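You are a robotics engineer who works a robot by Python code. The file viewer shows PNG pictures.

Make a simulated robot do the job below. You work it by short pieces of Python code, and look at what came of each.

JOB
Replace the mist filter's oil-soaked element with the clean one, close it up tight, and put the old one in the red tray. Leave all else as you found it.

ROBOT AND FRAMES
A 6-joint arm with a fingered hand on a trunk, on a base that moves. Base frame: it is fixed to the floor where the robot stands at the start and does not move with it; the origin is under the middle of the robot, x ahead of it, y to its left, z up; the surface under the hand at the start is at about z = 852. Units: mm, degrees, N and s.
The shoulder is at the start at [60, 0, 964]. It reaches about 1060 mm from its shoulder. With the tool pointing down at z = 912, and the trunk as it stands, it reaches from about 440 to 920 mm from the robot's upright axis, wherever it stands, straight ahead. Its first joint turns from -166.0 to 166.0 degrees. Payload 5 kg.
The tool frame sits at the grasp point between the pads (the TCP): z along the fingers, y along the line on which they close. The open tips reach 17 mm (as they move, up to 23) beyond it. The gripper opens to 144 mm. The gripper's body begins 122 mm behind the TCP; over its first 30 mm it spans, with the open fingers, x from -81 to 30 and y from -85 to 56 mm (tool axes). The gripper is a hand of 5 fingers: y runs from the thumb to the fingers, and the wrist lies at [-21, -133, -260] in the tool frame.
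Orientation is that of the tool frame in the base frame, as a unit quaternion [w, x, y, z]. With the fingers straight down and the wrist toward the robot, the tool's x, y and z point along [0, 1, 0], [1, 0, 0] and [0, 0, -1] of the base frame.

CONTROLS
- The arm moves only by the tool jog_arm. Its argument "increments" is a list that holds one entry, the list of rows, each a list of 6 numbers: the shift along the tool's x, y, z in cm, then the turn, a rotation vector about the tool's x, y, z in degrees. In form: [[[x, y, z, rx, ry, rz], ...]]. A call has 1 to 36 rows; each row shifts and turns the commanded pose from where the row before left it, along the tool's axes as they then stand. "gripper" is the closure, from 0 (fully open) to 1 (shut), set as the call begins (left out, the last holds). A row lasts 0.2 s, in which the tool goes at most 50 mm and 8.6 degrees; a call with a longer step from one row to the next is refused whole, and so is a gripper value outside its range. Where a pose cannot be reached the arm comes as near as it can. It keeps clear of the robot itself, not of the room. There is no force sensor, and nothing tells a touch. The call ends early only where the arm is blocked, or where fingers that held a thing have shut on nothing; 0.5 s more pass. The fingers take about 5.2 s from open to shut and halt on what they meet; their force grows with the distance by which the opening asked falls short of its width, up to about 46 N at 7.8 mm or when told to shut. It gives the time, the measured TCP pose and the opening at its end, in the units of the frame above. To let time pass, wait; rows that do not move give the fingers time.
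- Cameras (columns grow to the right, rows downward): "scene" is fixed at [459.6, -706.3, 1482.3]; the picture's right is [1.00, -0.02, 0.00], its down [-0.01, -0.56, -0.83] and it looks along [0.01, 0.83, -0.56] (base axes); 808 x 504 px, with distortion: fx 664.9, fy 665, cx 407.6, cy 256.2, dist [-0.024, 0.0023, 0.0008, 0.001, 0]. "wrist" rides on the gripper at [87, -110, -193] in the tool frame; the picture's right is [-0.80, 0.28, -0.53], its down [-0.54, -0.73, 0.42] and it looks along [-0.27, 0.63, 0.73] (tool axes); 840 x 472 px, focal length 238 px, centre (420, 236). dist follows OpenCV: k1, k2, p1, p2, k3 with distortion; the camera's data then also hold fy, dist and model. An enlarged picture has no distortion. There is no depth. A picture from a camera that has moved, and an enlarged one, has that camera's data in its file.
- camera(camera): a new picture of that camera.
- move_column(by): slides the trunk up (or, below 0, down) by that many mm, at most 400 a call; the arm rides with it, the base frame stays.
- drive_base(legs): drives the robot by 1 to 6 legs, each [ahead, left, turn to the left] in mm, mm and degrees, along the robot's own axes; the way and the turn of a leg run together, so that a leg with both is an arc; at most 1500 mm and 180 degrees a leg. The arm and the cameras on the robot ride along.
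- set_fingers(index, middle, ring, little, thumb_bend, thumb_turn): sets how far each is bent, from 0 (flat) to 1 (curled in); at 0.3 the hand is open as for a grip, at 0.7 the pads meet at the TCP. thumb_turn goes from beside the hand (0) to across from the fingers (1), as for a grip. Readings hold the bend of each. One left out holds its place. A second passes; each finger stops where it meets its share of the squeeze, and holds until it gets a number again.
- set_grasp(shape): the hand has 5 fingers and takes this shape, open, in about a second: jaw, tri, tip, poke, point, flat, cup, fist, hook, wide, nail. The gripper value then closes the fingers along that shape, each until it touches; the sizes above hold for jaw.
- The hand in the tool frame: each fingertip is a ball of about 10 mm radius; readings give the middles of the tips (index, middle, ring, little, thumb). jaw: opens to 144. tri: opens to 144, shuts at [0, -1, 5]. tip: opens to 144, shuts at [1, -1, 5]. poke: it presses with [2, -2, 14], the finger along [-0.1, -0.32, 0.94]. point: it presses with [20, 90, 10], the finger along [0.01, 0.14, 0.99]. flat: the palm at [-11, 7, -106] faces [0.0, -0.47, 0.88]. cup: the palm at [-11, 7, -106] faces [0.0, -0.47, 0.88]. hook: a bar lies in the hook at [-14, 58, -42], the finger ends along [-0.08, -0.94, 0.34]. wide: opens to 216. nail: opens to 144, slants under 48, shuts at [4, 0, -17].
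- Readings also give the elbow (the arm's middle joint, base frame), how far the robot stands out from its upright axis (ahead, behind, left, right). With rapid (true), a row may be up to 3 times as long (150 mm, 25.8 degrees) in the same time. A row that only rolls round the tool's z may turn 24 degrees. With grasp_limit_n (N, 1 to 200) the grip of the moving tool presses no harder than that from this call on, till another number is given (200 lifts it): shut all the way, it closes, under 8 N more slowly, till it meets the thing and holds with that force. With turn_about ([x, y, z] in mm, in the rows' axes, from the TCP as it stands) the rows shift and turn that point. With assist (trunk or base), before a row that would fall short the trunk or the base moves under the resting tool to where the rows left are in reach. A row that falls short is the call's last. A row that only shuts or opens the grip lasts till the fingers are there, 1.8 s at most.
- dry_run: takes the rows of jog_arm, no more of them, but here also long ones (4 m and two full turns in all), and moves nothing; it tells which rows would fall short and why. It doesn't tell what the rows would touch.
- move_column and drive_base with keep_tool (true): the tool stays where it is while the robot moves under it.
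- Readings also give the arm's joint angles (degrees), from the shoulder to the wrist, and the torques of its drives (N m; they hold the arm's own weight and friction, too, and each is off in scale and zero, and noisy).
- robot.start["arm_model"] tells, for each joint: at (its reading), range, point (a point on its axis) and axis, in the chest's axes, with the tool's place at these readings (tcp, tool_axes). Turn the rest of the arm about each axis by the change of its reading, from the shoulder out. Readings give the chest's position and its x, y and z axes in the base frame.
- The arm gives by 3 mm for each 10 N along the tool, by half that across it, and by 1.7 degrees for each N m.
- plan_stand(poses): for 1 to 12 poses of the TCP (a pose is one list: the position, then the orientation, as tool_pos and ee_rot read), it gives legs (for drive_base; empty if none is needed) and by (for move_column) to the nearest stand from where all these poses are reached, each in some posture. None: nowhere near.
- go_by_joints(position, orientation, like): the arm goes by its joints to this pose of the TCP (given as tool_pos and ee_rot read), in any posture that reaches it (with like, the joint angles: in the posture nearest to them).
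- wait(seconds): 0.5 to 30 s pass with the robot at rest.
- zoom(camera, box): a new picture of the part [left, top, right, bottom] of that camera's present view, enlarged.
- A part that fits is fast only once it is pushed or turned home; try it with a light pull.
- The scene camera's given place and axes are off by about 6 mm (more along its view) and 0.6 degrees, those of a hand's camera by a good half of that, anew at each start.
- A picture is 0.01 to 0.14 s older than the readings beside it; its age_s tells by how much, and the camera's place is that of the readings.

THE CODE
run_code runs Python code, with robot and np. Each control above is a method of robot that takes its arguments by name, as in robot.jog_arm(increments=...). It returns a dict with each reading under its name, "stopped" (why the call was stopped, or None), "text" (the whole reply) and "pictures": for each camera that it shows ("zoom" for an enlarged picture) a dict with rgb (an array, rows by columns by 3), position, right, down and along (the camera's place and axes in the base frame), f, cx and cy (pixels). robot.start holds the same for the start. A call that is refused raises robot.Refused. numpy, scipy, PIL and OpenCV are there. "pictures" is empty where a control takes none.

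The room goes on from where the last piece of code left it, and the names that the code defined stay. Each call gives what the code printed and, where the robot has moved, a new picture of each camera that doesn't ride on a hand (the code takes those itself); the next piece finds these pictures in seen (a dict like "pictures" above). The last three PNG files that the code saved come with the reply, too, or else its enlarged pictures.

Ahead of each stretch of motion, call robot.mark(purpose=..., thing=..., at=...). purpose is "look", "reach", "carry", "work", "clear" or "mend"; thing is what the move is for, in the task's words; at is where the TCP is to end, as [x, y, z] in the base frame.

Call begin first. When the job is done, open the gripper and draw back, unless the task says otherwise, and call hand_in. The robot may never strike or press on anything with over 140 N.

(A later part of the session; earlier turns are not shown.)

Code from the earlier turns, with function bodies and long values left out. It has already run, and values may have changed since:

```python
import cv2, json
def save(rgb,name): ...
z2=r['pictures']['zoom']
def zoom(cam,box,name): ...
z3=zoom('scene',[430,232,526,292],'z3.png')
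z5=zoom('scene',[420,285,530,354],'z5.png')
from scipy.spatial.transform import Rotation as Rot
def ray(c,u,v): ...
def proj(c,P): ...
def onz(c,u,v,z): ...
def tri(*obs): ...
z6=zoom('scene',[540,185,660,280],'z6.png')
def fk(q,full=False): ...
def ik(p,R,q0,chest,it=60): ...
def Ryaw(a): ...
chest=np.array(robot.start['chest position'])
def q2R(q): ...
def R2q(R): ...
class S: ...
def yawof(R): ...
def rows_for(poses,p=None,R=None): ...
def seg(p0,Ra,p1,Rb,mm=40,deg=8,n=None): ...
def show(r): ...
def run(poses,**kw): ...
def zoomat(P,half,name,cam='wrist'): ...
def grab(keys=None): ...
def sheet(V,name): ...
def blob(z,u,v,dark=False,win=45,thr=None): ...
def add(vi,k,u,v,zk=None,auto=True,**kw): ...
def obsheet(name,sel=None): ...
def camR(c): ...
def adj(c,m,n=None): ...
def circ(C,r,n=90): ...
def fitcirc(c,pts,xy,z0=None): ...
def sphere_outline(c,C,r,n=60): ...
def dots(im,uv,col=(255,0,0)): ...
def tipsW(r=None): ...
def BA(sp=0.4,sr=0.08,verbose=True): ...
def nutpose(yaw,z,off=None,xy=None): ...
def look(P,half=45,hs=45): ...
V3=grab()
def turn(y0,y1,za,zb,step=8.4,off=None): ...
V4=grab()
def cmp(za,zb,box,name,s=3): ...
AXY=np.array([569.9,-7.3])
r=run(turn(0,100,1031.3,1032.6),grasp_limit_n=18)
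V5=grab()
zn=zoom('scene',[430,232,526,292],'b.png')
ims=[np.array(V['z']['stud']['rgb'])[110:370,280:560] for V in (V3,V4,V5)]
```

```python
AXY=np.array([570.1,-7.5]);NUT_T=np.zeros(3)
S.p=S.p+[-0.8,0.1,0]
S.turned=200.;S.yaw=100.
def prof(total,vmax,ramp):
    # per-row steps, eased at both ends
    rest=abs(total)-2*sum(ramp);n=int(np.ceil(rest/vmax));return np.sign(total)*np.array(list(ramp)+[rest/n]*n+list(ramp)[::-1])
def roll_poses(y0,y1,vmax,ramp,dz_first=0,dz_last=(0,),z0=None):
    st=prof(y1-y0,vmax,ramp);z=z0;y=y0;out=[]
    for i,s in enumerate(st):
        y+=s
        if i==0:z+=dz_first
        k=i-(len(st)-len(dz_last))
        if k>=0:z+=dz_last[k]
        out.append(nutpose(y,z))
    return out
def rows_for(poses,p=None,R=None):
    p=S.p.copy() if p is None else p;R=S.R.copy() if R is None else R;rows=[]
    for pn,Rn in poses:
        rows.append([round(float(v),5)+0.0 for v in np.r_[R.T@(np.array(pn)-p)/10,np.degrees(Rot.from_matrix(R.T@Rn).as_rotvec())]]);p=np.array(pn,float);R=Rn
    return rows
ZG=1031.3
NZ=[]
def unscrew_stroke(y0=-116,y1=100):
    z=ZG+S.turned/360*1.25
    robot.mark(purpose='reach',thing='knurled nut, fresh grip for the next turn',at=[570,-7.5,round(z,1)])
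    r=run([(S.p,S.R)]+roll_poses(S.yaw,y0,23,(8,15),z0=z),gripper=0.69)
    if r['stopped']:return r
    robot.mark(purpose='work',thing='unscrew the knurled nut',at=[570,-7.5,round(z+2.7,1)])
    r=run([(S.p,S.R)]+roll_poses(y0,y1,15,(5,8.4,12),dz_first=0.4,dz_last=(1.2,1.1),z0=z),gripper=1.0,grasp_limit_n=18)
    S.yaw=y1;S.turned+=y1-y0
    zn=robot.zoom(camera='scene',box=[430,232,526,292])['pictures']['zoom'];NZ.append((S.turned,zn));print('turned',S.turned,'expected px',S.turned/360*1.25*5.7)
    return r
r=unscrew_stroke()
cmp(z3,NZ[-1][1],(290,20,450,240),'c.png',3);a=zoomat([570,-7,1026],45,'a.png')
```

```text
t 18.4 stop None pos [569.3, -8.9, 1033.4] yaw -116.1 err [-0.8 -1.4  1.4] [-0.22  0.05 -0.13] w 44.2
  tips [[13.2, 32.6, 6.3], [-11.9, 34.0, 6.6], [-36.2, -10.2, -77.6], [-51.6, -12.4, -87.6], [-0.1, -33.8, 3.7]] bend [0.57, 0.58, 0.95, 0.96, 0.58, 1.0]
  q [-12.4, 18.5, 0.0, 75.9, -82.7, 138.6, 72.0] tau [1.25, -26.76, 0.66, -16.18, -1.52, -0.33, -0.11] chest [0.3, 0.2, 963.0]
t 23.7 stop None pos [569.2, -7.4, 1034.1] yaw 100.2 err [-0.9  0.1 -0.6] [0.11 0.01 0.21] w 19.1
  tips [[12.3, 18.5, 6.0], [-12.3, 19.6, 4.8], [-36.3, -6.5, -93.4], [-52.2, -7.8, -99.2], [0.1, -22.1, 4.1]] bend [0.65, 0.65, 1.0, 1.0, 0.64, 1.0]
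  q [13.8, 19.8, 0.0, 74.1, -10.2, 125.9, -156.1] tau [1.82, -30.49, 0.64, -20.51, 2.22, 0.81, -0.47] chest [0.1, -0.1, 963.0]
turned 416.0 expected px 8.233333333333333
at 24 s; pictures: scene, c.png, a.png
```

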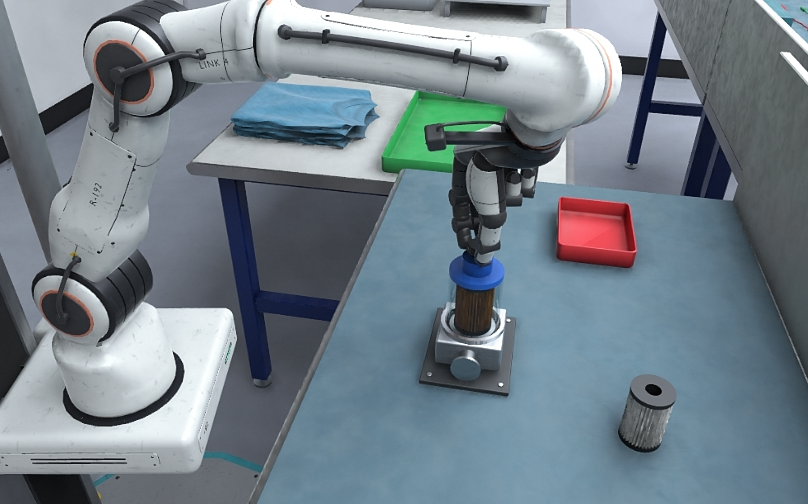

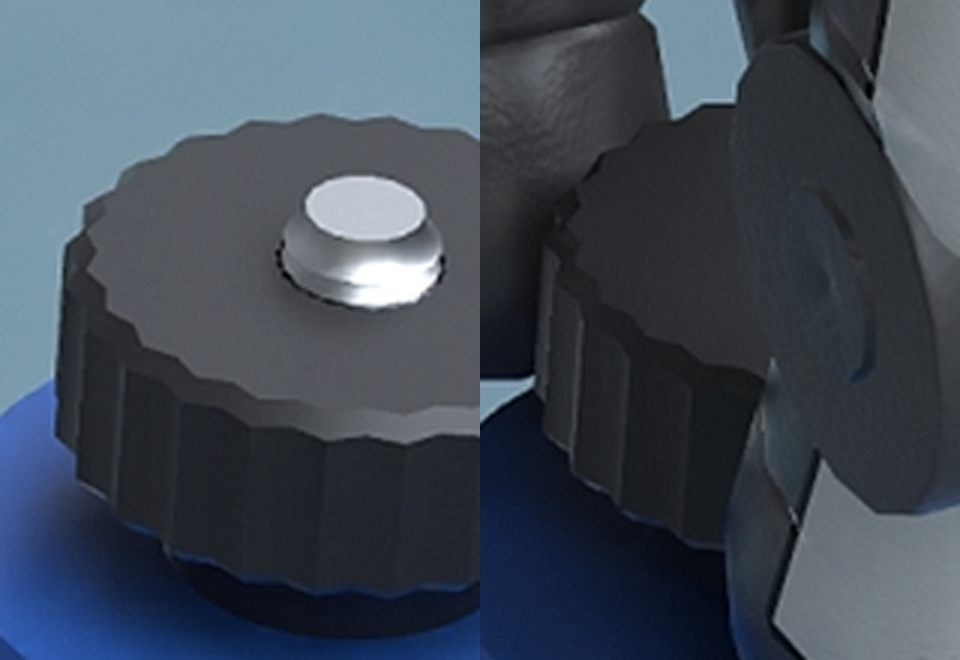

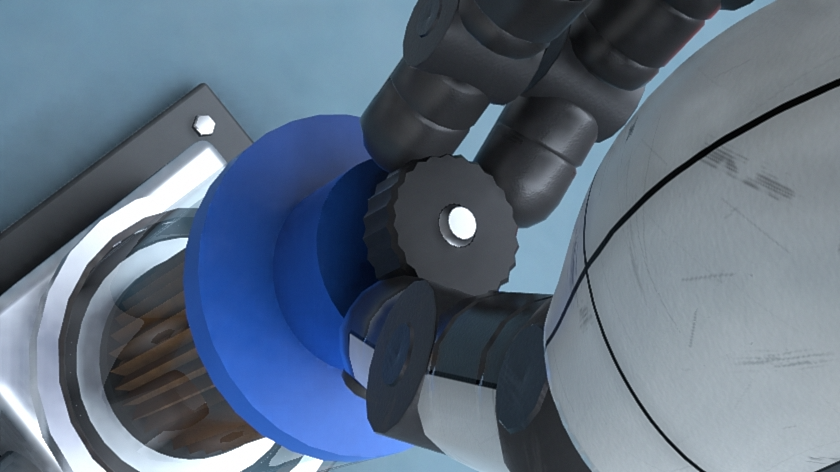

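```python
def nut_edge(z,cols=range(356,370)):
    g=np.array(z['rgb']).astype(float);out=[]
    for x in cols:
        col=g[:110,x];bg=(col[:,2]>120)&(col[:,2]-col[:,0]>25)
        idx=np.where(bg)[0]
        out.append(idx.max() if len(idx) else np.nan)
    return np.array(out)
E0=nut_edge(z3)
def rise(z): return np.nanmedian(E0-nut_edge(z))
print(rise(NZ[-1][1]))
S.p=S.p+[-0.6,-0.4,0.6]
r=unscrew_stroke();print('rise px',rise(NZ[-1][1]))
cmp(z3,NZ[-1][1],(290,20,450,240),'c.png',2)
```

```text
9.0
t 28.4 stop None pos [571.5, -6.7, 1033.3] yaw -116.2 err [1.4 0.8 0.6] [ 0.17 -0.27 -0.24] w 45.5
  tips [[12.2, 32.3, 4.9], [-12.4, 32.0, 5.2], [-34.8, -10.2, -78.8], [-50.3, -11.1, -87.2], [-0.2, -34.6, 3.9]] bend [0.58, 0.58, 0.95, 0.96, 0.57, 1.0]
  q [-12.3, 18.4, 0.0, 76.0, -81.7, 137.8, 72.8] tau [1.51, -27.12, 0.62, -16.53, -1.37, -0.23, -0.04] chest [0.3, 0.1, 963.0]
t 34.0 stop None pos [567.9, -7.4, 1033.5] yaw 99.6 err [-2.2  0.1 -1.9] [ 0.09  0.24 -0.36] w 22.9
  tips [[12.2, 17.8, 5.0], [-12.8, 22.3, 5.8], [-34.8, -6.7, -93.1], [-52.8, -7.0, -99.6], [0.6, -21.8, 3.4]] bend [0.66, 0.65, 1.0, 1.0, 0.63, 1.0]
  q [13.8, 19.7, 0.0, 74.4, -9.9, 125.4, -155.6] tau [-0.5, -31.0, 0.93, -21.29, 2.78, 1.21, -0.42] chest [0.1, -0.3, 963.0]
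turned 632.0 expected px 12.508333333333335
rise px 13.0
at 34 s; pictures: scene, c.png
```

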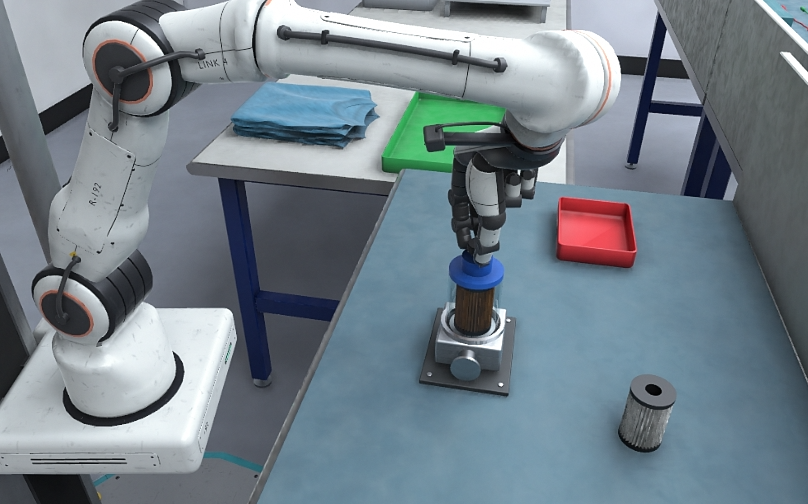

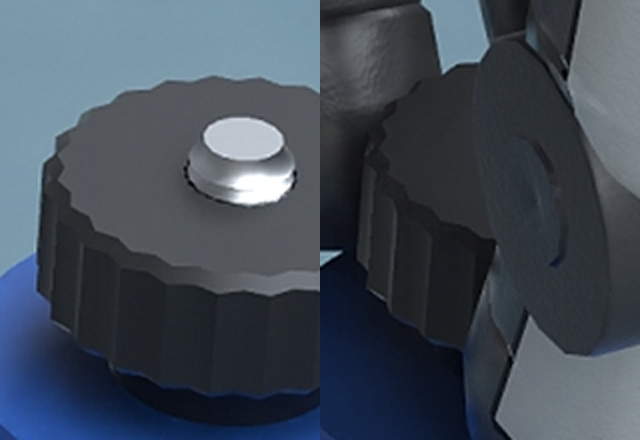

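```python
S.p=S.p+[0.7,0.4,0.2]
r=unscrew_stroke();print('rise px',rise(NZ[-1][1]))
cmp(z3,NZ[-1][1],(290,20,450,240),'c.png',2);a=zoomat([570,-7,1026],45,'a.png')
```

```text
t 38.6 stop None pos [570.9, -7.6, 1034.9] yaw -116.2 err [ 0.8 -0.1  1.4] [-0.08 -0.33 -0.24] w 46.5
  tips [[11.8, 32.5, 6.2], [-12.0, 31.8, 4.8], [-35.2, -9.7, -78.5], [-51.0, -11.3, -88.6], [0.0, -34.2, 3.6]] bend [0.58, 0.58, 0.95, 0.96, 0.57, 1.0]
  q [-12.4, 18.2, 0.0, 76.3, -82.2, 137.9, 72.7] tau [-0.35, -27.18, 0.86, -16.15, -1.46, -0.36, -0.1] chest [0.3, 0.2, 963.0]
t 44.2 stop None pos [568.2, -6.8, 1035.2] yaw 100.0 err [-1.9  0.7 -1. ] [-0.1  -0.12 -0.02] w 20.9
  tips [[13.3, 17.6, 5.4], [-13.6, 19.0, 4.9], [-35.5, -6.0, -93.3], [-53.4, -6.9, -99.6], [1.2, -22.3, 3.0]] bend [0.65, 0.65, 1.0, 1.0, 0.63, 1.0]
  q [13.8, 19.6, 0.0, 74.1, -10.0, 125.6, -155.9] tau [2.18, -30.24, 0.98, -19.67, 2.0, 1.1, -0.2] chest [0.3, -0.1, 962.9]
turned 848.0 expected px 16.783333333333335
rise px 16.0
at 44 s; pictures: scene, c.png, a.png
```

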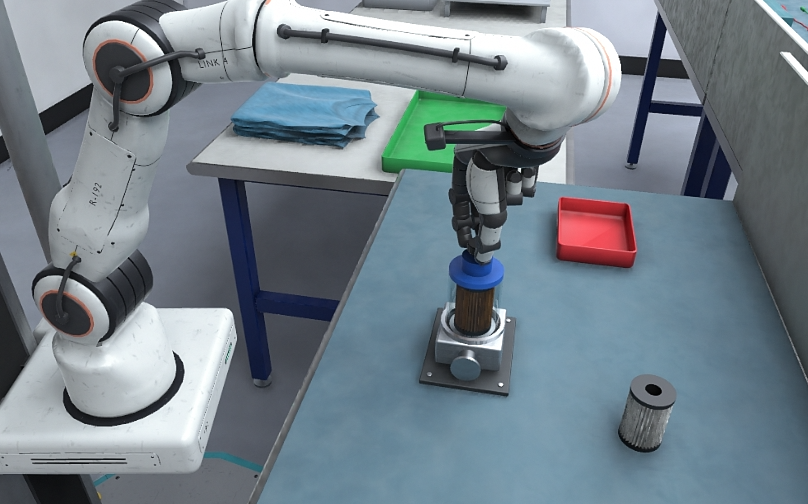

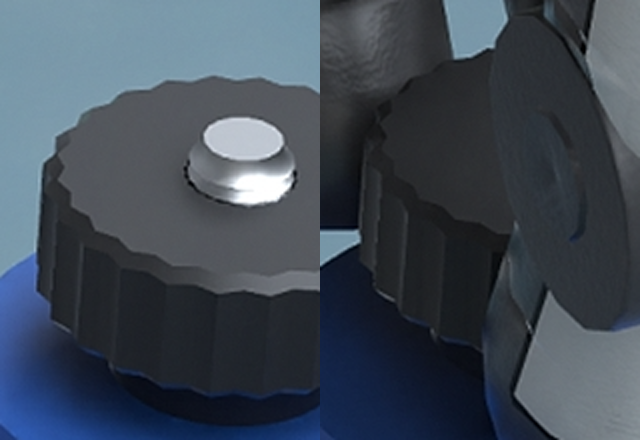

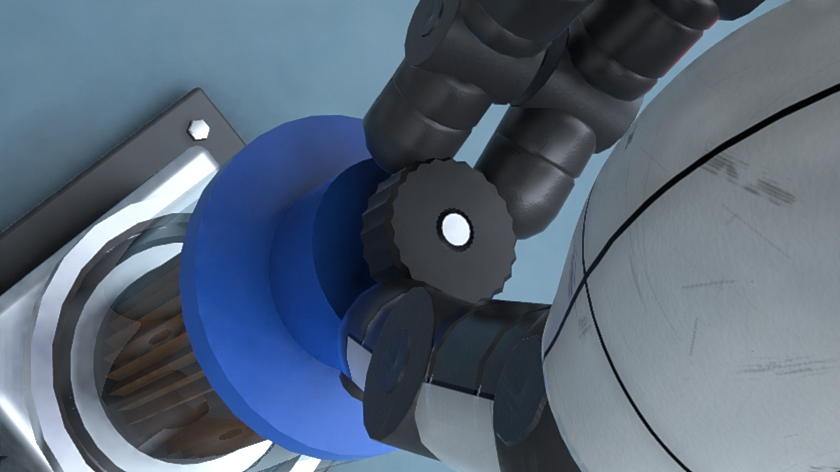

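```python
for i in range(3):
    r=unscrew_stroke();h=rise(NZ[-1][1]);print('rise px',h)
    if r['stopped'] or not abs(h-S.turned/360*1.25*5.7)<2.6: break
cmp(z3,NZ[-1][1],(290,0,450,240),'c.png',2);a=zoomat([570,-7,1026],45,'a.png')
```

```text
t 48.7 stop None pos [570.3, -8.6, 1033.5] yaw -116.0 err [ 0.2 -1.1 -0.7] [-0.05 -0.22 -0.02] w 46.1
  tips [[13.2, 33.6, 6.0], [-13.3, 32.0, 5.7], [-36.0, -10.0, -77.6], [-51.4, -11.1, -88.2], [-0.1, -34.3, 4.1]] bend [0.57, 0.58, 0.95, 0.96, 0.56, 1.0]
  q [-12.3, 18.2, 0.0, 76.2, -82.3, 138.2, 72.1] tau [1.25, -27.0, 0.79, -16.09, -1.44, -0.33, -0.03] chest [0.3, 0.2, 963.0]
t 54.2 stop None pos [569.3, -7.5, 1033.8] yaw 100.1 err [-0.8  0.  -3.1] [ 0.37 -0.31  0.1 ] w 17.3
  tips [[13.5, 16.7, 6.4], [-12.3, 19.1, 5.9], [-35.3, -7.1, -93.6], [-52.5, -7.2, -99.5], [0.4, -21.4, 4.3]] bend [0.65, 0.65, 1.0, 1.0, 0.64, 1.0]
  q [14.0, 19.6, 0.0, 74.2, -9.8, 125.8, -156.3] tau [3.0, -31.25, 0.77, -19.73, 1.73, 0.84, -0.24] chest [0.5, 0.1, 962.9]
turned 1064.0 expected px 21.058333333333334
rise px 21.0
t 58.9 stop None pos [571.3, -8.8, 1035.1] yaw -116.0 err [ 1.2 -1.3  0.1] [-0.21 -0.42 -0.02] w 42.1
  tips [[12.9, 32.6, 5.2], [-12.1, 33.4, 6.1], [-34.9, -10.0, -79.1], [-51.7, -11.3, -88.2], [-1.8, -33.5, 5.6]] bend [0.57, 0.57, 0.95, 0.96, 0.59, 1.0]
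  q [-12.4, 18.1, 0.0, 76.3, -82.2, 137.7, 72.7] tau [1.0, -27.04, 0.54, -16.19, -1.42, -0.33, -0.12] chest [0.4, 0.2, 963.0]
t 64.5 stop None pos [568.4, -5.7, 1035.9] yaw 100.1 err [-1.7  1.8 -1.8] [0.31 0.37 0.1 ] w 16.9
  tips [[13.0, 16.0, 7.4], [-12.9, 18.7, 6.0], [-36.3, -6.0, -93.2], [-52.1, -7.8, -99.7], [0.2, -23.8, 3.7]] bend [0.65, 0.65, 1.0, 1.0, 0.62, 1.0]
  q [13.8, 19.8, 0.0, 73.9, -10.3, 126.4, -156.2] tau [4.2, -29.95, 0.72, -20.08, 1.75, 0.51, -0.49] chest [0.0, 0.0, 963.0]
turned 1280.0 expected px 25.333333333333336
rise px 25.0
t 69.0 stop None pos [569.3, -9.1, 1035.3] yaw -115.9 err [-0.8 -1.6 -0.4] [-0.08 -0.33  0.12] w 46.8
  tips [[12.2, 33.4, 4.6], [-13.7, 33.4, 4.9], [-35.6, -10.1, -77.7], [-52.6, -11.6, -88.1], [0.1, -33.4, 3.9]] bend [0.57, 0.57, 0.95, 0.96, 0.57, 1.0]
  q [-12.4, 18.2, 0.0, 76.2, -82.4, 138.0, 72.3] tau [0.37, -26.79, 0.72, -15.94, -1.51, -0.39, -0.11] chest [0.3, 0.2, 963.0]
t 74.8 stop None pos [568.9, -6.5, 1039.0] yaw 100.1 err [-1.2  1.   0.6] [ 0.38 -0.43  0.1 ] w 21.9
  tips [[12.0, 17.8, 4.7], [-12.8, 18.5, 6.5], [-35.8, -5.3, -93.4], [-52.2, -7.5, -100.8], [-0.3, -22.3, 3.6]] bend [0.66, 0.65, 1.0, 1.0, 0.62, 1.0]
  q [13.9, 19.6, 0.0, 73.7, -10.2, 126.3, -156.4] tau [2.47, -29.0, 0.98, -18.2, 1.44, 0.72, -0.21] chest [0.1, 0.0, 963.0]
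turned 1496.0 expected px 29.608333333333334
rise px 46.0
at 75 s; pictures: scene, c.png, a.png
```

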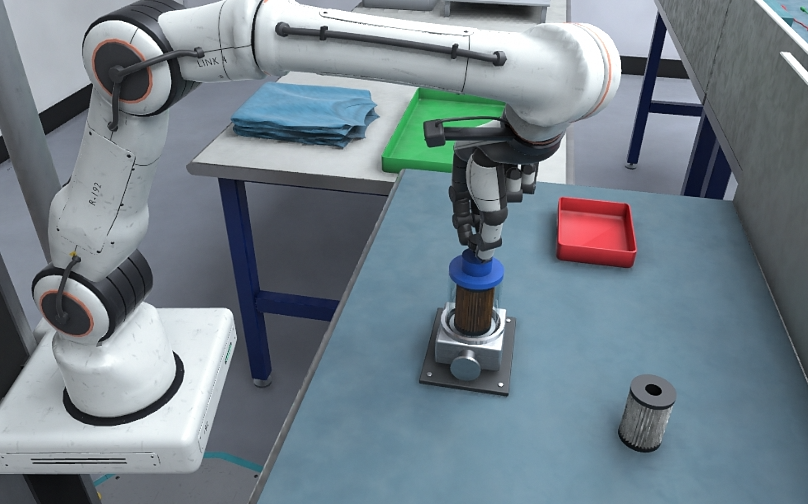

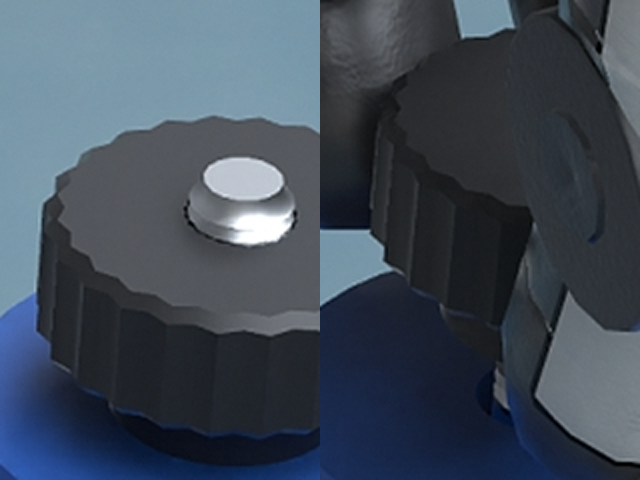

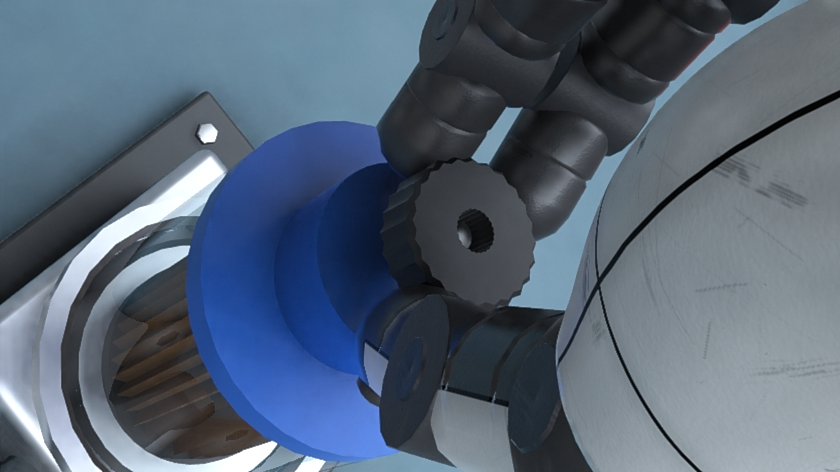

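```python
sc=adj(robot.start['pictures']['scene'],S.ms)
c6=adj(z6,S.ms)
ZT=850.7
print('tray bottom front',onz(c6,180,402,ZT),onz(c6,572,443,ZT))
for h in (28,30,32,35):
    print(h,[onz(c6,*uv,ZT+h)[:2] for uv in [(178,314),(600,364),(560,98),(186,62)]])
for uv in [(402,171),(250,504),(734,201),(808,372)]: print(onz(sc,*uv,ZT))
c3=adj(z3,S.ms);c5=adj(z5,S.ms);c2=adj(z2,S.ms);xy=S.P['stud'][:2]
print('nut top',fitcirc(c3,[(311,104),(508,118),(412,58),(405,165)],xy)[0])
print('boss top',fitcirc(c3,[(272,195),(533,210),(400,274)],xy)[0])
print('fl top',fitcirc(c3,[(163,300),(627,325),(395,444)],xy)[0])
print('elem bot',fitcirc(c5,[(247,285),(522,297),(385,375)],xy)[0])
print('ring top',fitcirc(c5,[(182,250),(592,272),(385,392)],xy)[0])
print('new bot',fitcirc(c2,[(249,348),(450,418),(380,445),(290,412)],S.P['hole'][:2])[0])
q=np.array(S.last['joint angles'])
for p,y in [([545,-190,868],0),([545,-190,868],30),([570,-7,1170],0),([720,40,960],0),([766,-166,915],0),([800,270,920],0),([800,270,920],20)]:
    print(p,y,ik(p,Ryaw(y),[6,-13,0,112,-8,51,-23],chest))
```

```text
tray bottom front [743.99 219.15 850.7 ] [864.51 195.52 850.7 ]
28 [array([741.39, 228.26]), array([868.79, 198.91]), array([906.39, 368.03]), array([778.64, 394.44])]
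30 [array([740.48, 225.19]), array([867.47, 195.93]), array([904.94, 364.5 ]), array([777.61, 390.83])]
32 [array([739.57, 222.12]), array([866.14, 192.96]), array([903.5 , 360.98]), array([776.58, 387.22])]
35 [array([738.21, 217.51]), array([864.16, 188.49]), array([901.33, 355.69]), array([775.03, 381.8 ])]
[479.45 556.91 850.7 ]
[ 300.33 -258.41  850.7 ]
[1141.59  427.39  850.7 ]
[1038.11  -56.83  850.7 ]
nut top [1030.62   14.97]
boss top [1014.21   19.98]
fl top [994.21  35.98]
elem bot [900.08  26.02]
ring top [906.8   38.55]
new bot [850.79  26.32]
[545, -190, 868] 0 (array([ 30.95,   0.77,   0.  , 121.87,  29.2 ,  34.89, -68.69]), np.True_, np.float64(0.2256205511351727))
[545, -190, 868] 30 (array([  35.84,    9.59,    0.  ,  111.36,   28.33,   60.3 , -108.31]), np.True_, np.float64(0.38203841875548866))
[570, -7, 1170] 0 (array([  4.28,  -9.31,   0.  ,  89.07, -17.99,  74.68, -25.59]), np.True_, np.float64(0.36182861695285873))
[720, 40, 960] 0 (array([ -2.05,  13.83,   0.  ,  92.42, -13.11,  42.75,  -7.8 ]), np.True_, np.float64(0.2920397026181881))
[766, -166, 915] 0 (array([ 18.08,  27.72,   0.  ,  79.36,   5.76,  44.91, -40.07]), np.True_, np.float64(0.29652784498832524))
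[800, 270, 920] 0 (array([-22.29,  37.41,   0.  ,  63.65, -32.65,  53.17,  17.34]), np.True_, np.float64(0.25634533249379876))
[800, 270, 920] 20 (array([-18.19,  37.22,   0.  ,  63.95, -11.1 ,  48.73, -15.42]), np.True_, np.float64(0.2662457162839239))
at 75 s; pictures: none, as the robot has not moved
```

```python
from scipy.interpolate import PchipInterpolator
def path(wps,mm=42,deg=8.3,start=(10,20,30),end=(8,18,30)):
    # wps: [x,y,z,yaw]; monotone spline through them, eased at both ends
    W=np.array([np.r_[S.p,yawof(S.R)]]+[list(w) for w in wps],float)
    d=np.maximum(np.linalg.norm(np.diff(W[:,:3],axis=0),axis=1),np.abs(np.diff(W[:,3]))*mm/deg)
    t=np.r_[0,np.cumsum(d)];f=PchipInterpolator(t,W);tt=np.linspace(0,t[-1],3000);X=f(tt)
    ds=np.maximum(np.linalg.norm(np.diff(X[:,:3],axis=0),axis=1),np.abs(np.diff(X[:,3]))*mm/deg);s=np.r_[0,np.cumsum(ds)]
    rest=s[-1]-sum(start)-sum(end)
    if rest>0:
        n=int(np.ceil(rest/mm));st=np.array(list(start)+[mm]*n+list(end)[::-1],float)
    else: st=np.array(list(start)+list(end)[::-1],float)
    st*=s[-1]/st.sum()
    Y=f(np.interp(np.cumsum(st),s,tt));Y[-1]=W[-1]
    return [(y[:3],Ryaw(y[3])) for y in Y]
def chk(poses):
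    print(len(poses),robot.dry_run(increments=[rows_for(poses)])['text'].split('\n')[0])
NUTSPOT=np.array([545.,-190.])
robot.mark(purpose='carry',thing='knurled nut, off the stud to the bench',at=[545,-190,868])
P=path([[*AXY,1070,100],[562,-90,1060,72],[547,-182,950,25],[*NUTSPOT,880,10]],start=(6,10,14,22,32));chk(P)
r=run(P)
a,b=look([545,-190,872],39,42)
```

```text
17 every row is in reach
t 79.4 stop None pos [544.7, -190.8, 879.2] yaw 10.2 err [-0.3 -0.8 -0.8] [ 0.1  -0.24  0.23] w 22.0
  tips [[11.8, 16.8, 4.3], [-12.9, 16.4, 5.1], [-35.8, -5.3, -93.4], [-52.2, -7.5, -100.8], [0.4, -24.3, 4.1]] bend [0.67, 0.67, 1.0, 1.0, 0.62, 1.0]
  q [33.6, 2.4, 0.0, 118.5, 30.9, 44.8, -84.8] tau [0.46, -22.75, 0.89, -18.29, 1.22, 0.08, -0.06] chest [0.2, 0.7, 963.7]
at 79 s; pictures: scene, a.png, b.png
```

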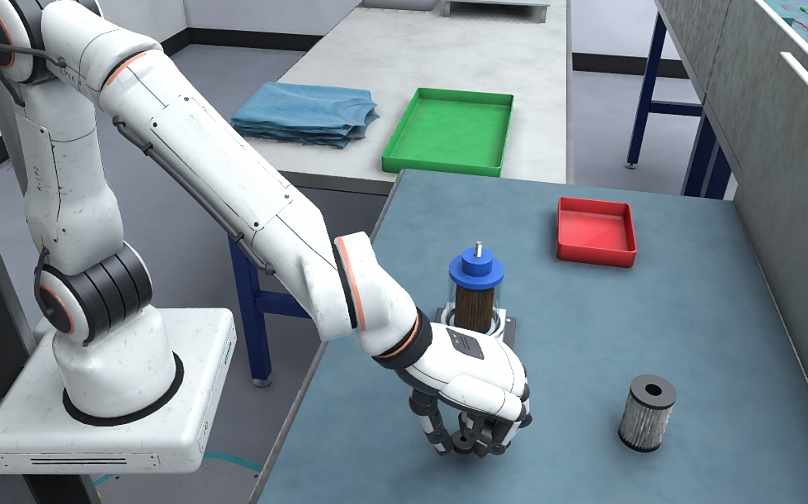

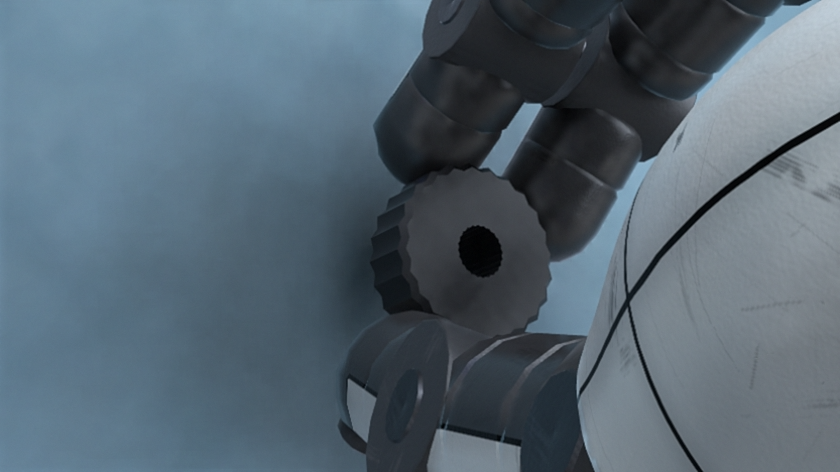

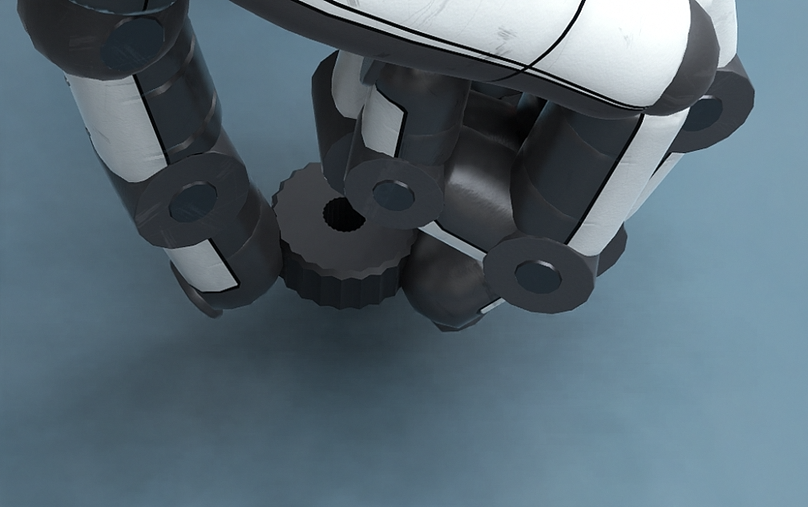

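```python
def W_(z): return adj(z,S.mw)
def S_(z): return adj(z,S.ms)
def intool(P,r=None):
    r=r or S.last;return q2R(r['ee_rot']).T@(np.array(P)-r['tool_pos'])
p,e=tri((W_(a),480.5,251),(S_(b),345,212));print(p,e,intool(p))
zb=zoom('scene',[430,232,526,292],'b.png')
save(robot.camera(camera='wrist')['pictures']['wrist']['rgb'],'w.png')
```

```text
[ 542.57 -193.78  881.44] [np.float64(0.41498201567049503), np.float64(0.4149820156703894)] [-2.55 -2.61 -2.26]
b.png {'position': [459.6, -706.3, 1482.3], 'right': [0.9999, -0.0161, 0.0], 'down': [-0.0089, -0.5561, -0.8311], 'along': [0.0134, 0.8309, -0.5562], 'f': 5594.7, 'cx': -188.7, 'cy': 204.5, 'age_s': 0.019} (507, 808, 3)
at 79 s; pictures: b.png, w.png
```

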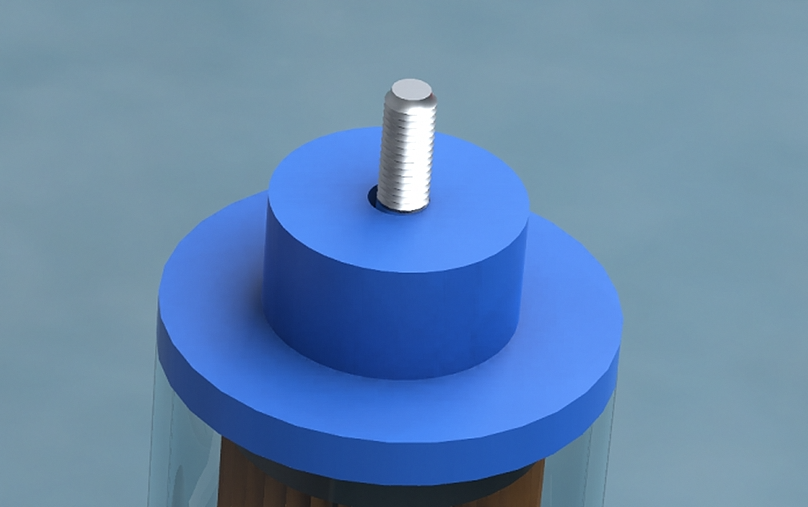

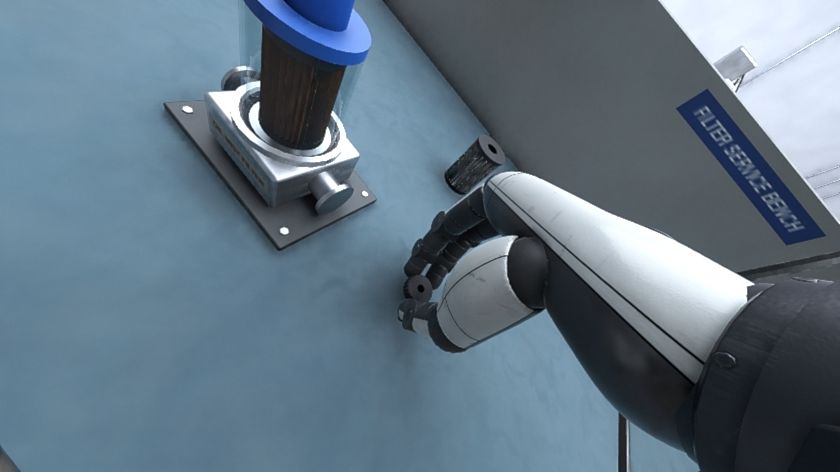

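```python
V6=grab();sheet(V6,'v1.png')
r=run([nutpose(10,z,xy=NUTSPOT) for z in (874,869.5,867.3)])
b=zoomat([545,-190,865],42,'c.png','scene')
robot.mark(purpose='clear',thing='knurled nut, let go on the bench',at=[545,-190,867])
r=run([(S.p,S.R)],gripper=0.7)
b=zoomat([545,-190,865],42,'b.png','scene')
```

```text
t 80.5 stop None pos [543.4, -190.2, 868.9] yaw 9.8 err [-1.6 -0.2  1.6] [ 0.09 -0.07 -0.18] w 20.8
  tips [[12.8, 16.1, 6.0], [-12.9, 16.4, 5.1], [-35.8, -5.3, -93.4], [-52.2, -7.5, -100.8], [-0.5, -23.5, 4.0]] bend [0.66, 0.67, 1.0, 1.0, 0.62, 1.0]
  q [33.4, 3.1, 0.0, 119.2, 32.2, 43.3, -85.1] tau [1.07, -21.24, 0.77, -15.79, 1.0, -0.09, -0.2] chest [0.1, 0.7, 963.8]
t 82.0 stop None pos [543.7, -190.5, 869.0] yaw 9.8 err [-1.3 -0.5  1.7] [ 0.09 -0.07 -0.18] w 50.0
  tips [[11.9, 31.3, 4.6], [-13.6, 31.3, 5.7], [-34.7, -9.5, -80.7], [-50.9, -11.7, -89.8], [-0.3, -38.8, 3.8]] bend [0.58, 0.58, 0.96, 0.97, 0.55, 1.0]
  q [33.4, 3.1, 0.0, 119.1, 32.0, 43.3, -84.9] tau [0.62, -20.22, 0.66, -15.81, 0.93, 0.04, -0.13] chest [0.2, 0.7, 963.7]
at 82 s; pictures: scene, v1.png, c.png, b.png
```

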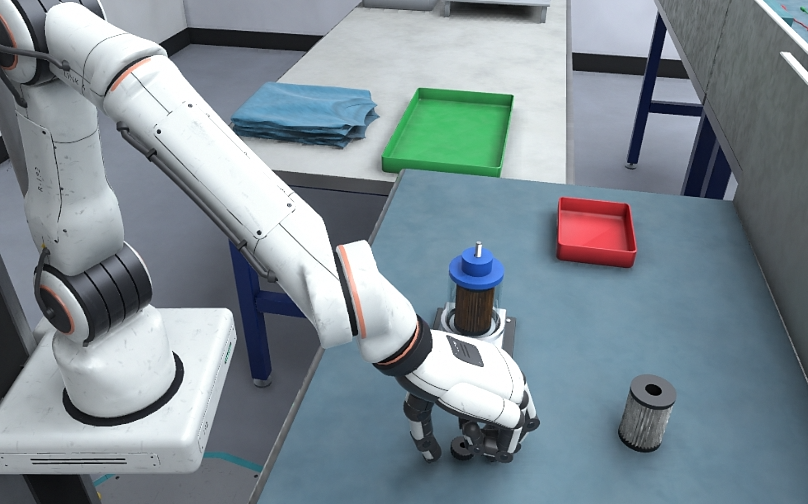

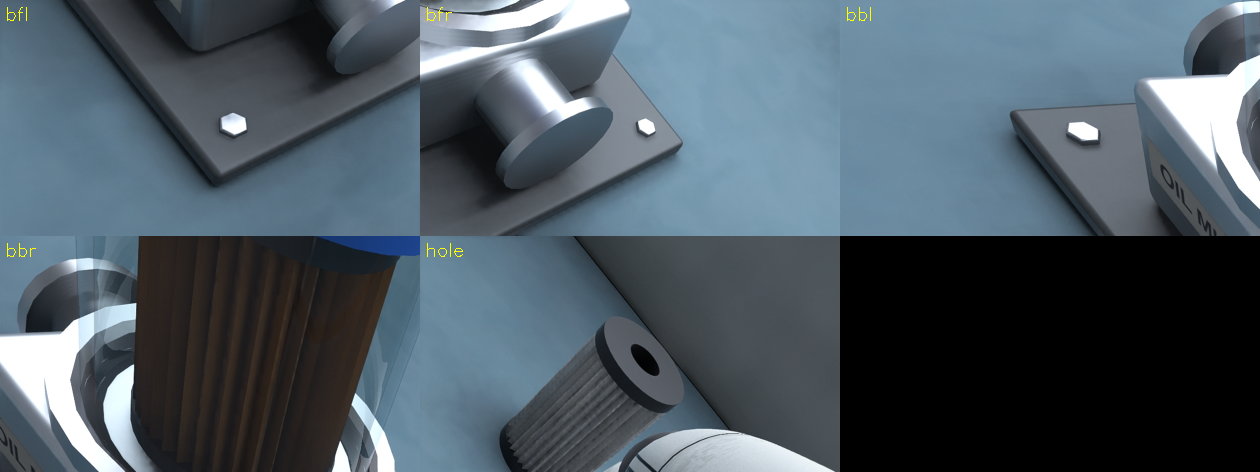

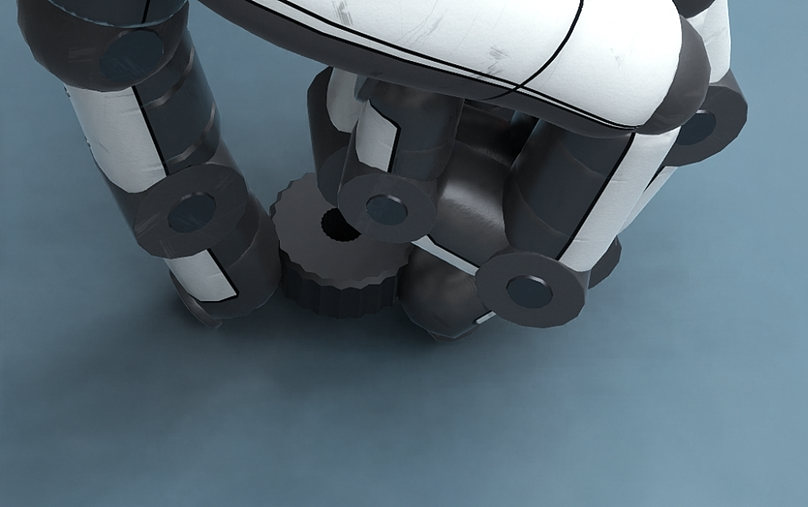

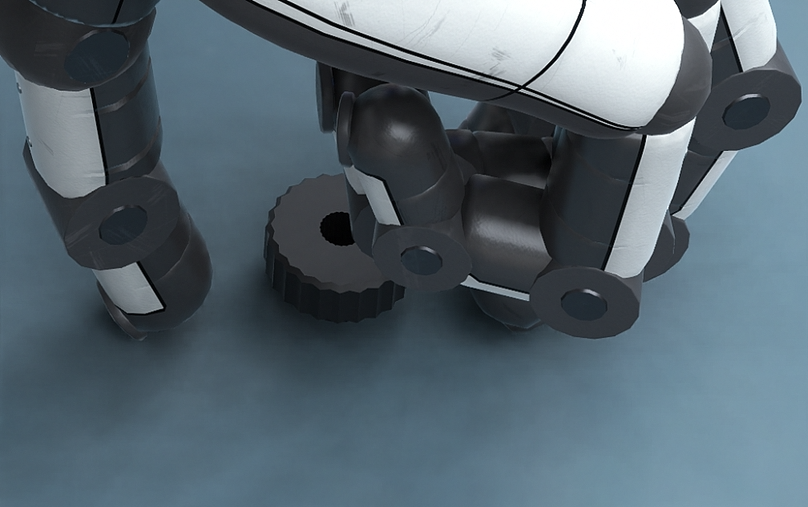

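```python
add(6,'bfl',466,247,win=40,thr=110);add(6,'bfr',452,254,win=26,thr=160);add(6,'bbl',486,262,win=42,thr=180);add(6,'hole',450,247,dark=True,win=40,thr=45)
obsheet('o.png',[6]);BA()
AXY=S.P['stud'][:2].copy()
robot.mark(purpose='reach',thing='blue cover with its clear bowl',at=[570,-7,1014])
P=path([[*NUTSPOT,930,10],[555,-135,1050,6],[568,-45,1078,2],[570.3,-7,1055,0],[570.3,-7,1014,0]]);chk(P)
print(np.array([p for p,R in P]))
```

```text
cost 18.060560044658462 rms px 0.38867912719584247 tips [4.39 8.88 5.56 6.5 ]
mw [-0.94 -1.35 -2.03 -0.11 -0.57 -0.11] [0.63 0.55 0.87 0.07 0.07 0.08]
ms [  1.94  -3.98 -15.11  -0.33   0.44  -0.36] [2.06 2.06 1.72 0.12 0.14 0.09]
bbl [537.71  68.75 860.06] [0.39 0.4  1.05]
bbr [631.83  48.17 860.  ] [0.4  0.39 1.05]
bfl [508.66 -64.28 859.99] [0.29 0.3  1.05]
bfr [602.61 -84.74 860.01] [0.31 0.3  1.05]
hole [ 765.71 -165.94  930.47] [0.49 0.48 1.06]
stud [ 570.03   -7.89 1034.32] [0.27 0.27 1.01]
0 [-0.08 -0.05  0.17  0.06 -0.03  0.04]
1 [-0.17  0.46  0.12  0.01  0.01  0.01]
2 [-0.16  0.02 -0.14 -0.03  0.03 -0.03]
3 [-0.13 -0.25 -0.01 -0.02  0.   -0.05]
4 [-0.19 -0.34  0.36 -0.07  0.01 -0.03]
5 [-0.03 -0.06  0.06 -0.03 -0.    0.02]
6 [ 0.42  0.52 -0.55  0.03  0.05  0.06]
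13 every row is in reach
[[ 545.   -190.    876.64]
 [ 545.   -190.    895.31]
 [ 545.   -190.    923.33]
 [ 545.86 -185.52  962.14]
 [ 548.38 -172.17  998.87]
 [ 552.02 -152.2  1032.35]
 [ 557.05 -122.88 1057.31]
 [ 562.88  -86.73 1071.21]
 [ 567.7   -48.49 1077.93]
 [ 570.    -12.67 1064.41]
 [ 570.3    -7.   1038.28]
 [ 570.3    -7.   1021.47]
 [ 570.3    -7.   1014.  ]]
at 83 s; pictures: scene, o.png
```

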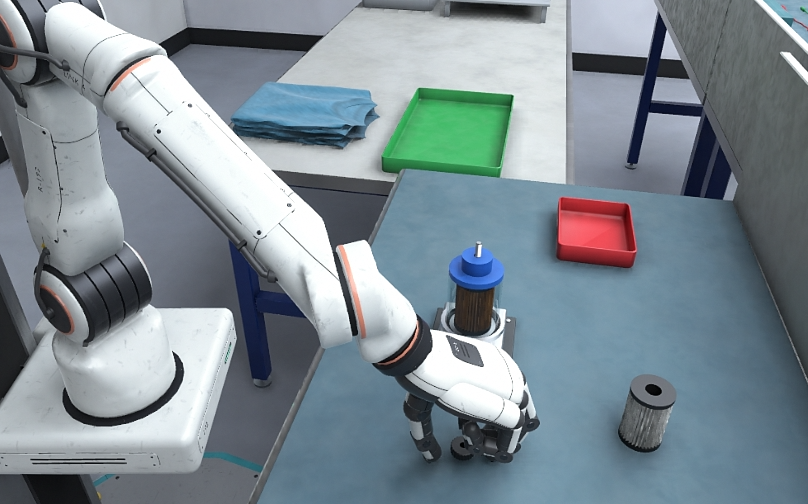

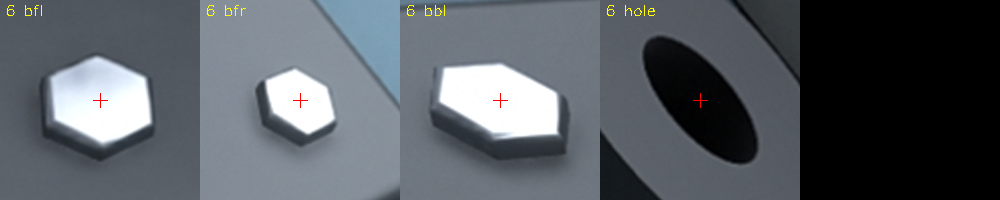

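```python
r=run(P,gripper=0.57)
a,b=look([570,-7,1008],45,45)
znut=zoomat([543,-193,865],42,'c.png','scene')
```

```text
t 85.7 stop None pos [570.6, -7.4, 1012.1] yaw 0.2 err [ 0.3 -0.4 -1.9] [0.   0.   0.16] w 62.8
  tips [[12.2, 41.9, 4.5], [-13.1, 41.2, 4.9], [-35.3, -9.8, -79.3], [-52.6, -10.9, -87.7], [-0.2, -41.9, 3.5]] bend [0.53, 0.53, 0.95, 0.96, 0.52, 1.0]
  q [4.5, -11.6, 0.0, 113.2, -8.3, 48.3, -19.7] tau [0.94, -17.85, 0.4, -20.32, 0.36, -1.25, -0.13] chest [0.1, 1.1, 963.7]
at 86 s; pictures: scene, a.png, b.png, c.png
```

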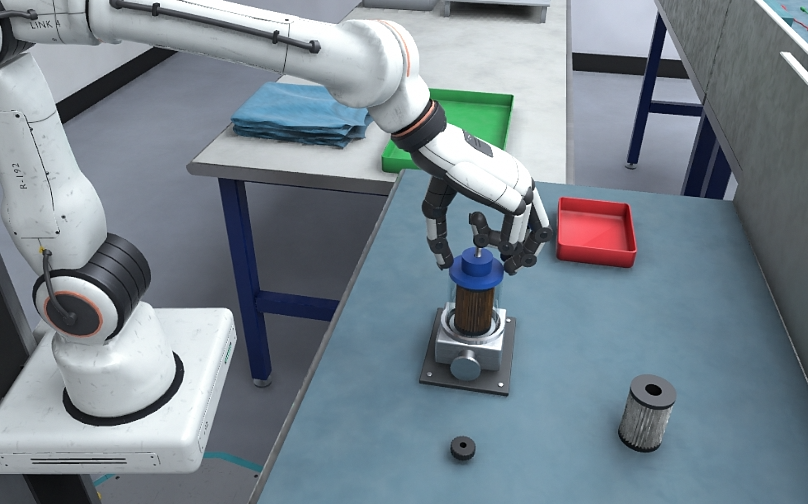

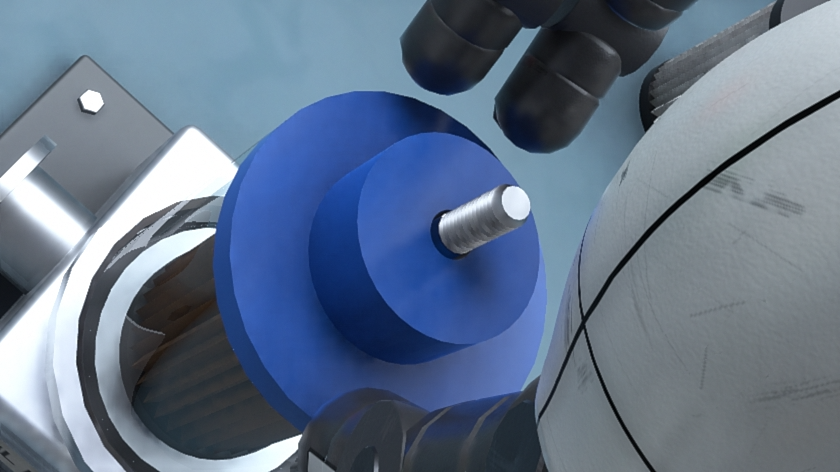

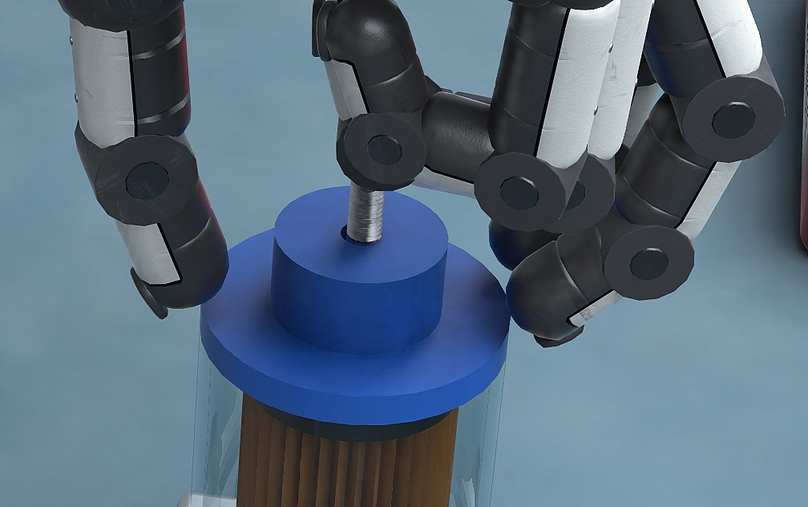

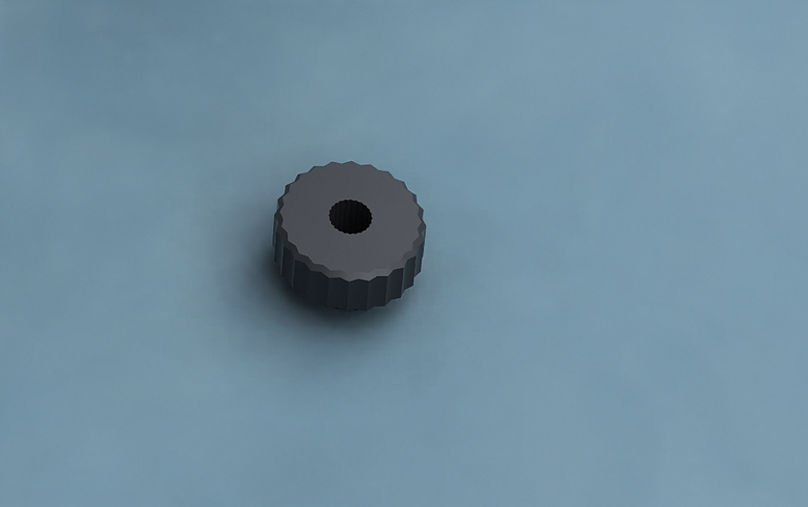

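```python
S.p=S.p+[0,0,-0.7]
r=run([(np.array([570.3,-7.1,1014]),S.R)]*4,gripper=1.0,grasp_limit_n=20)
a0,b0=look([570,-7,1008],45,45);save(b0['rgb'],'c.png')
robot.mark(purpose='carry',thing='cover, off the filter to the bench',at=[715,30,965])
r=run([(np.array([570.3,-7.1,1014+d]),S.R) for d in (3,8,16,26,38)])
a=zoomat([570,-7,1030],60,'a.png');b=zoomat([570,-7,985],75,'b.png','scene')
```

```text
t 88.2 stop None pos [569.7, -8.7, 1015.2] yaw 0.2 err [-0.6 -1.6  1.2] [ 0.08 -0.08  0.16] w 31.8
  tips [[11.5, 24.8, 5.0], [-12.1, 23.0, 5.0], [-34.5, -9.3, -89.7], [-52.3, -9.5, -98.3], [-0.5, -28.5, 3.6]] bend [0.62, 0.63, 1.0, 1.0, 0.6, 1.0]
  q [4.6, -11.7, 0.0, 113.3, -8.2, 48.3, -19.8] tau [0.37, -17.85, 0.51, -20.61, 0.38, -1.27, -0.12] chest [0.1, 1.1, 963.7]
t 89.7 stop None pos [570.1, -7.3, 1053.7] yaw 0.2 err [-0.2 -0.2  1.7] [0.   0.   0.16] w 31.5
  tips [[11.5, 24.8, 5.0], [-13.4, 22.9, 5.3], [-36.1, -6.5, -92.4], [-53.1, -7.0, -100.7], [-1.0, -28.1, 3.9]] bend [0.62, 0.63, 1.0, 1.0, 0.61, 1.0]
  q [4.4, -11.9, 0.0, 107.9, -10.7, 55.0, -20.9] tau [0.57, -17.58, 0.89, -21.47, 0.57, -1.33, -0.06] chest [0.1, 1.1, 963.7]
at 90 s; pictures: scene, c.png, a.png, b.png
```

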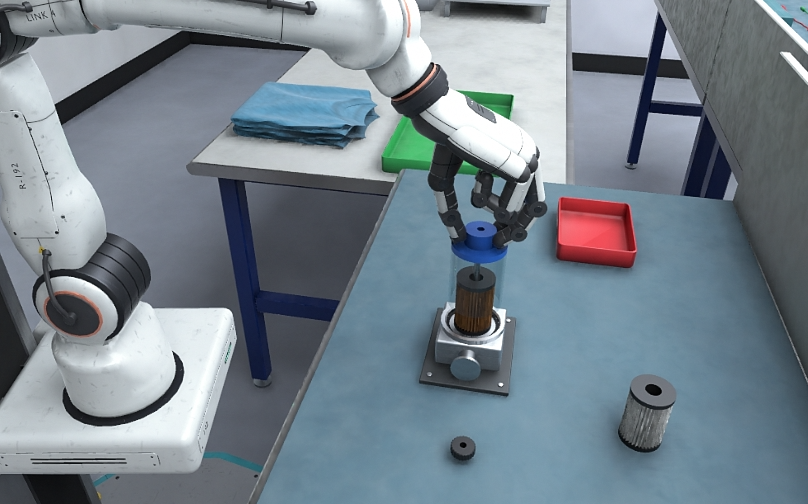

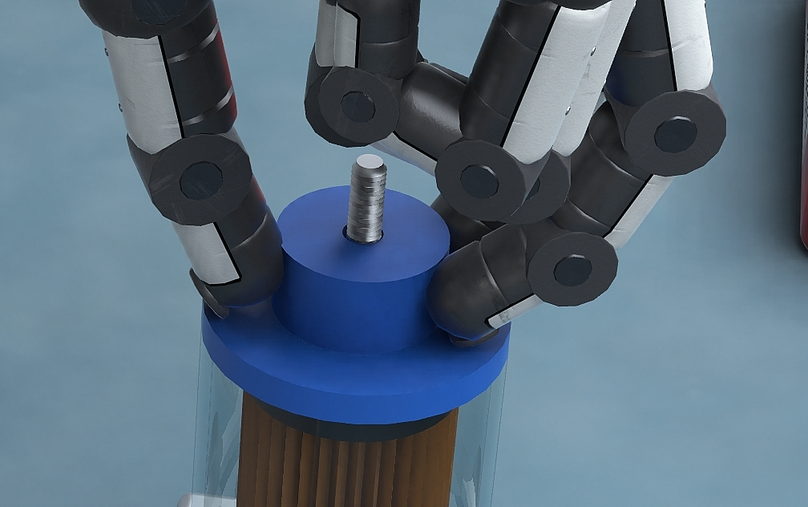

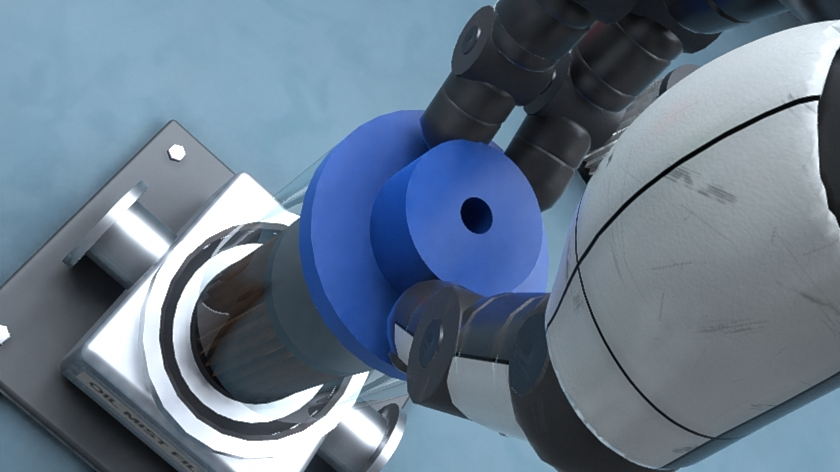

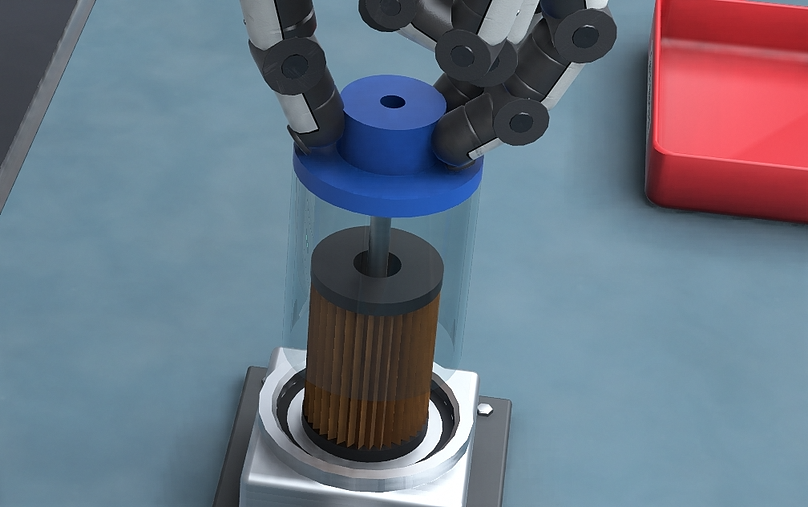

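```python
COVSPOT=np.array([735.,20.])
robot.mark(purpose='carry',thing='cover, off the filter to the bench',at=[735,20,964])
P=path([[570.3,-7.1,1165,0],[640,4,1182,0],[725,18,1110,0],[*COVSPOT,976,0]],start=(12,22,30));chk(P)
r=run(P)
a=zoomat([735,20,950],65,'a.png');b=zoomat([735,20,915],60,'b.png','scene');zo=zoomat([570,-8,965],60,'c.png','scene')
```

```text
14 every row is in reach
t 93.5 stop None pos [735.1, 19.2, 976.2] yaw 0.2 err [ 0.1 -0.8  0.2] [0.   0.   0.16] w 31.5
  tips [[11.5, 24.8, 5.0], [-13.4, 22.9, 5.3], [-36.1, -6.5, -92.4], [-53.1, -7.0, -100.7], [-1.0, -28.1, 3.9]] bend [0.62, 0.63, 1.0, 1.0, 0.61, 1.0]
  q [0.4, 15.4, 0.0, 88.1, -11.3, 45.9, -12.9] tau [0.68, -30.72, 0.63, -21.01, 0.29, -1.5, -0.06] chest [1.4, -0.1, 964.1]
at 94 s; pictures: scene, a.png, b.png, c.png
```

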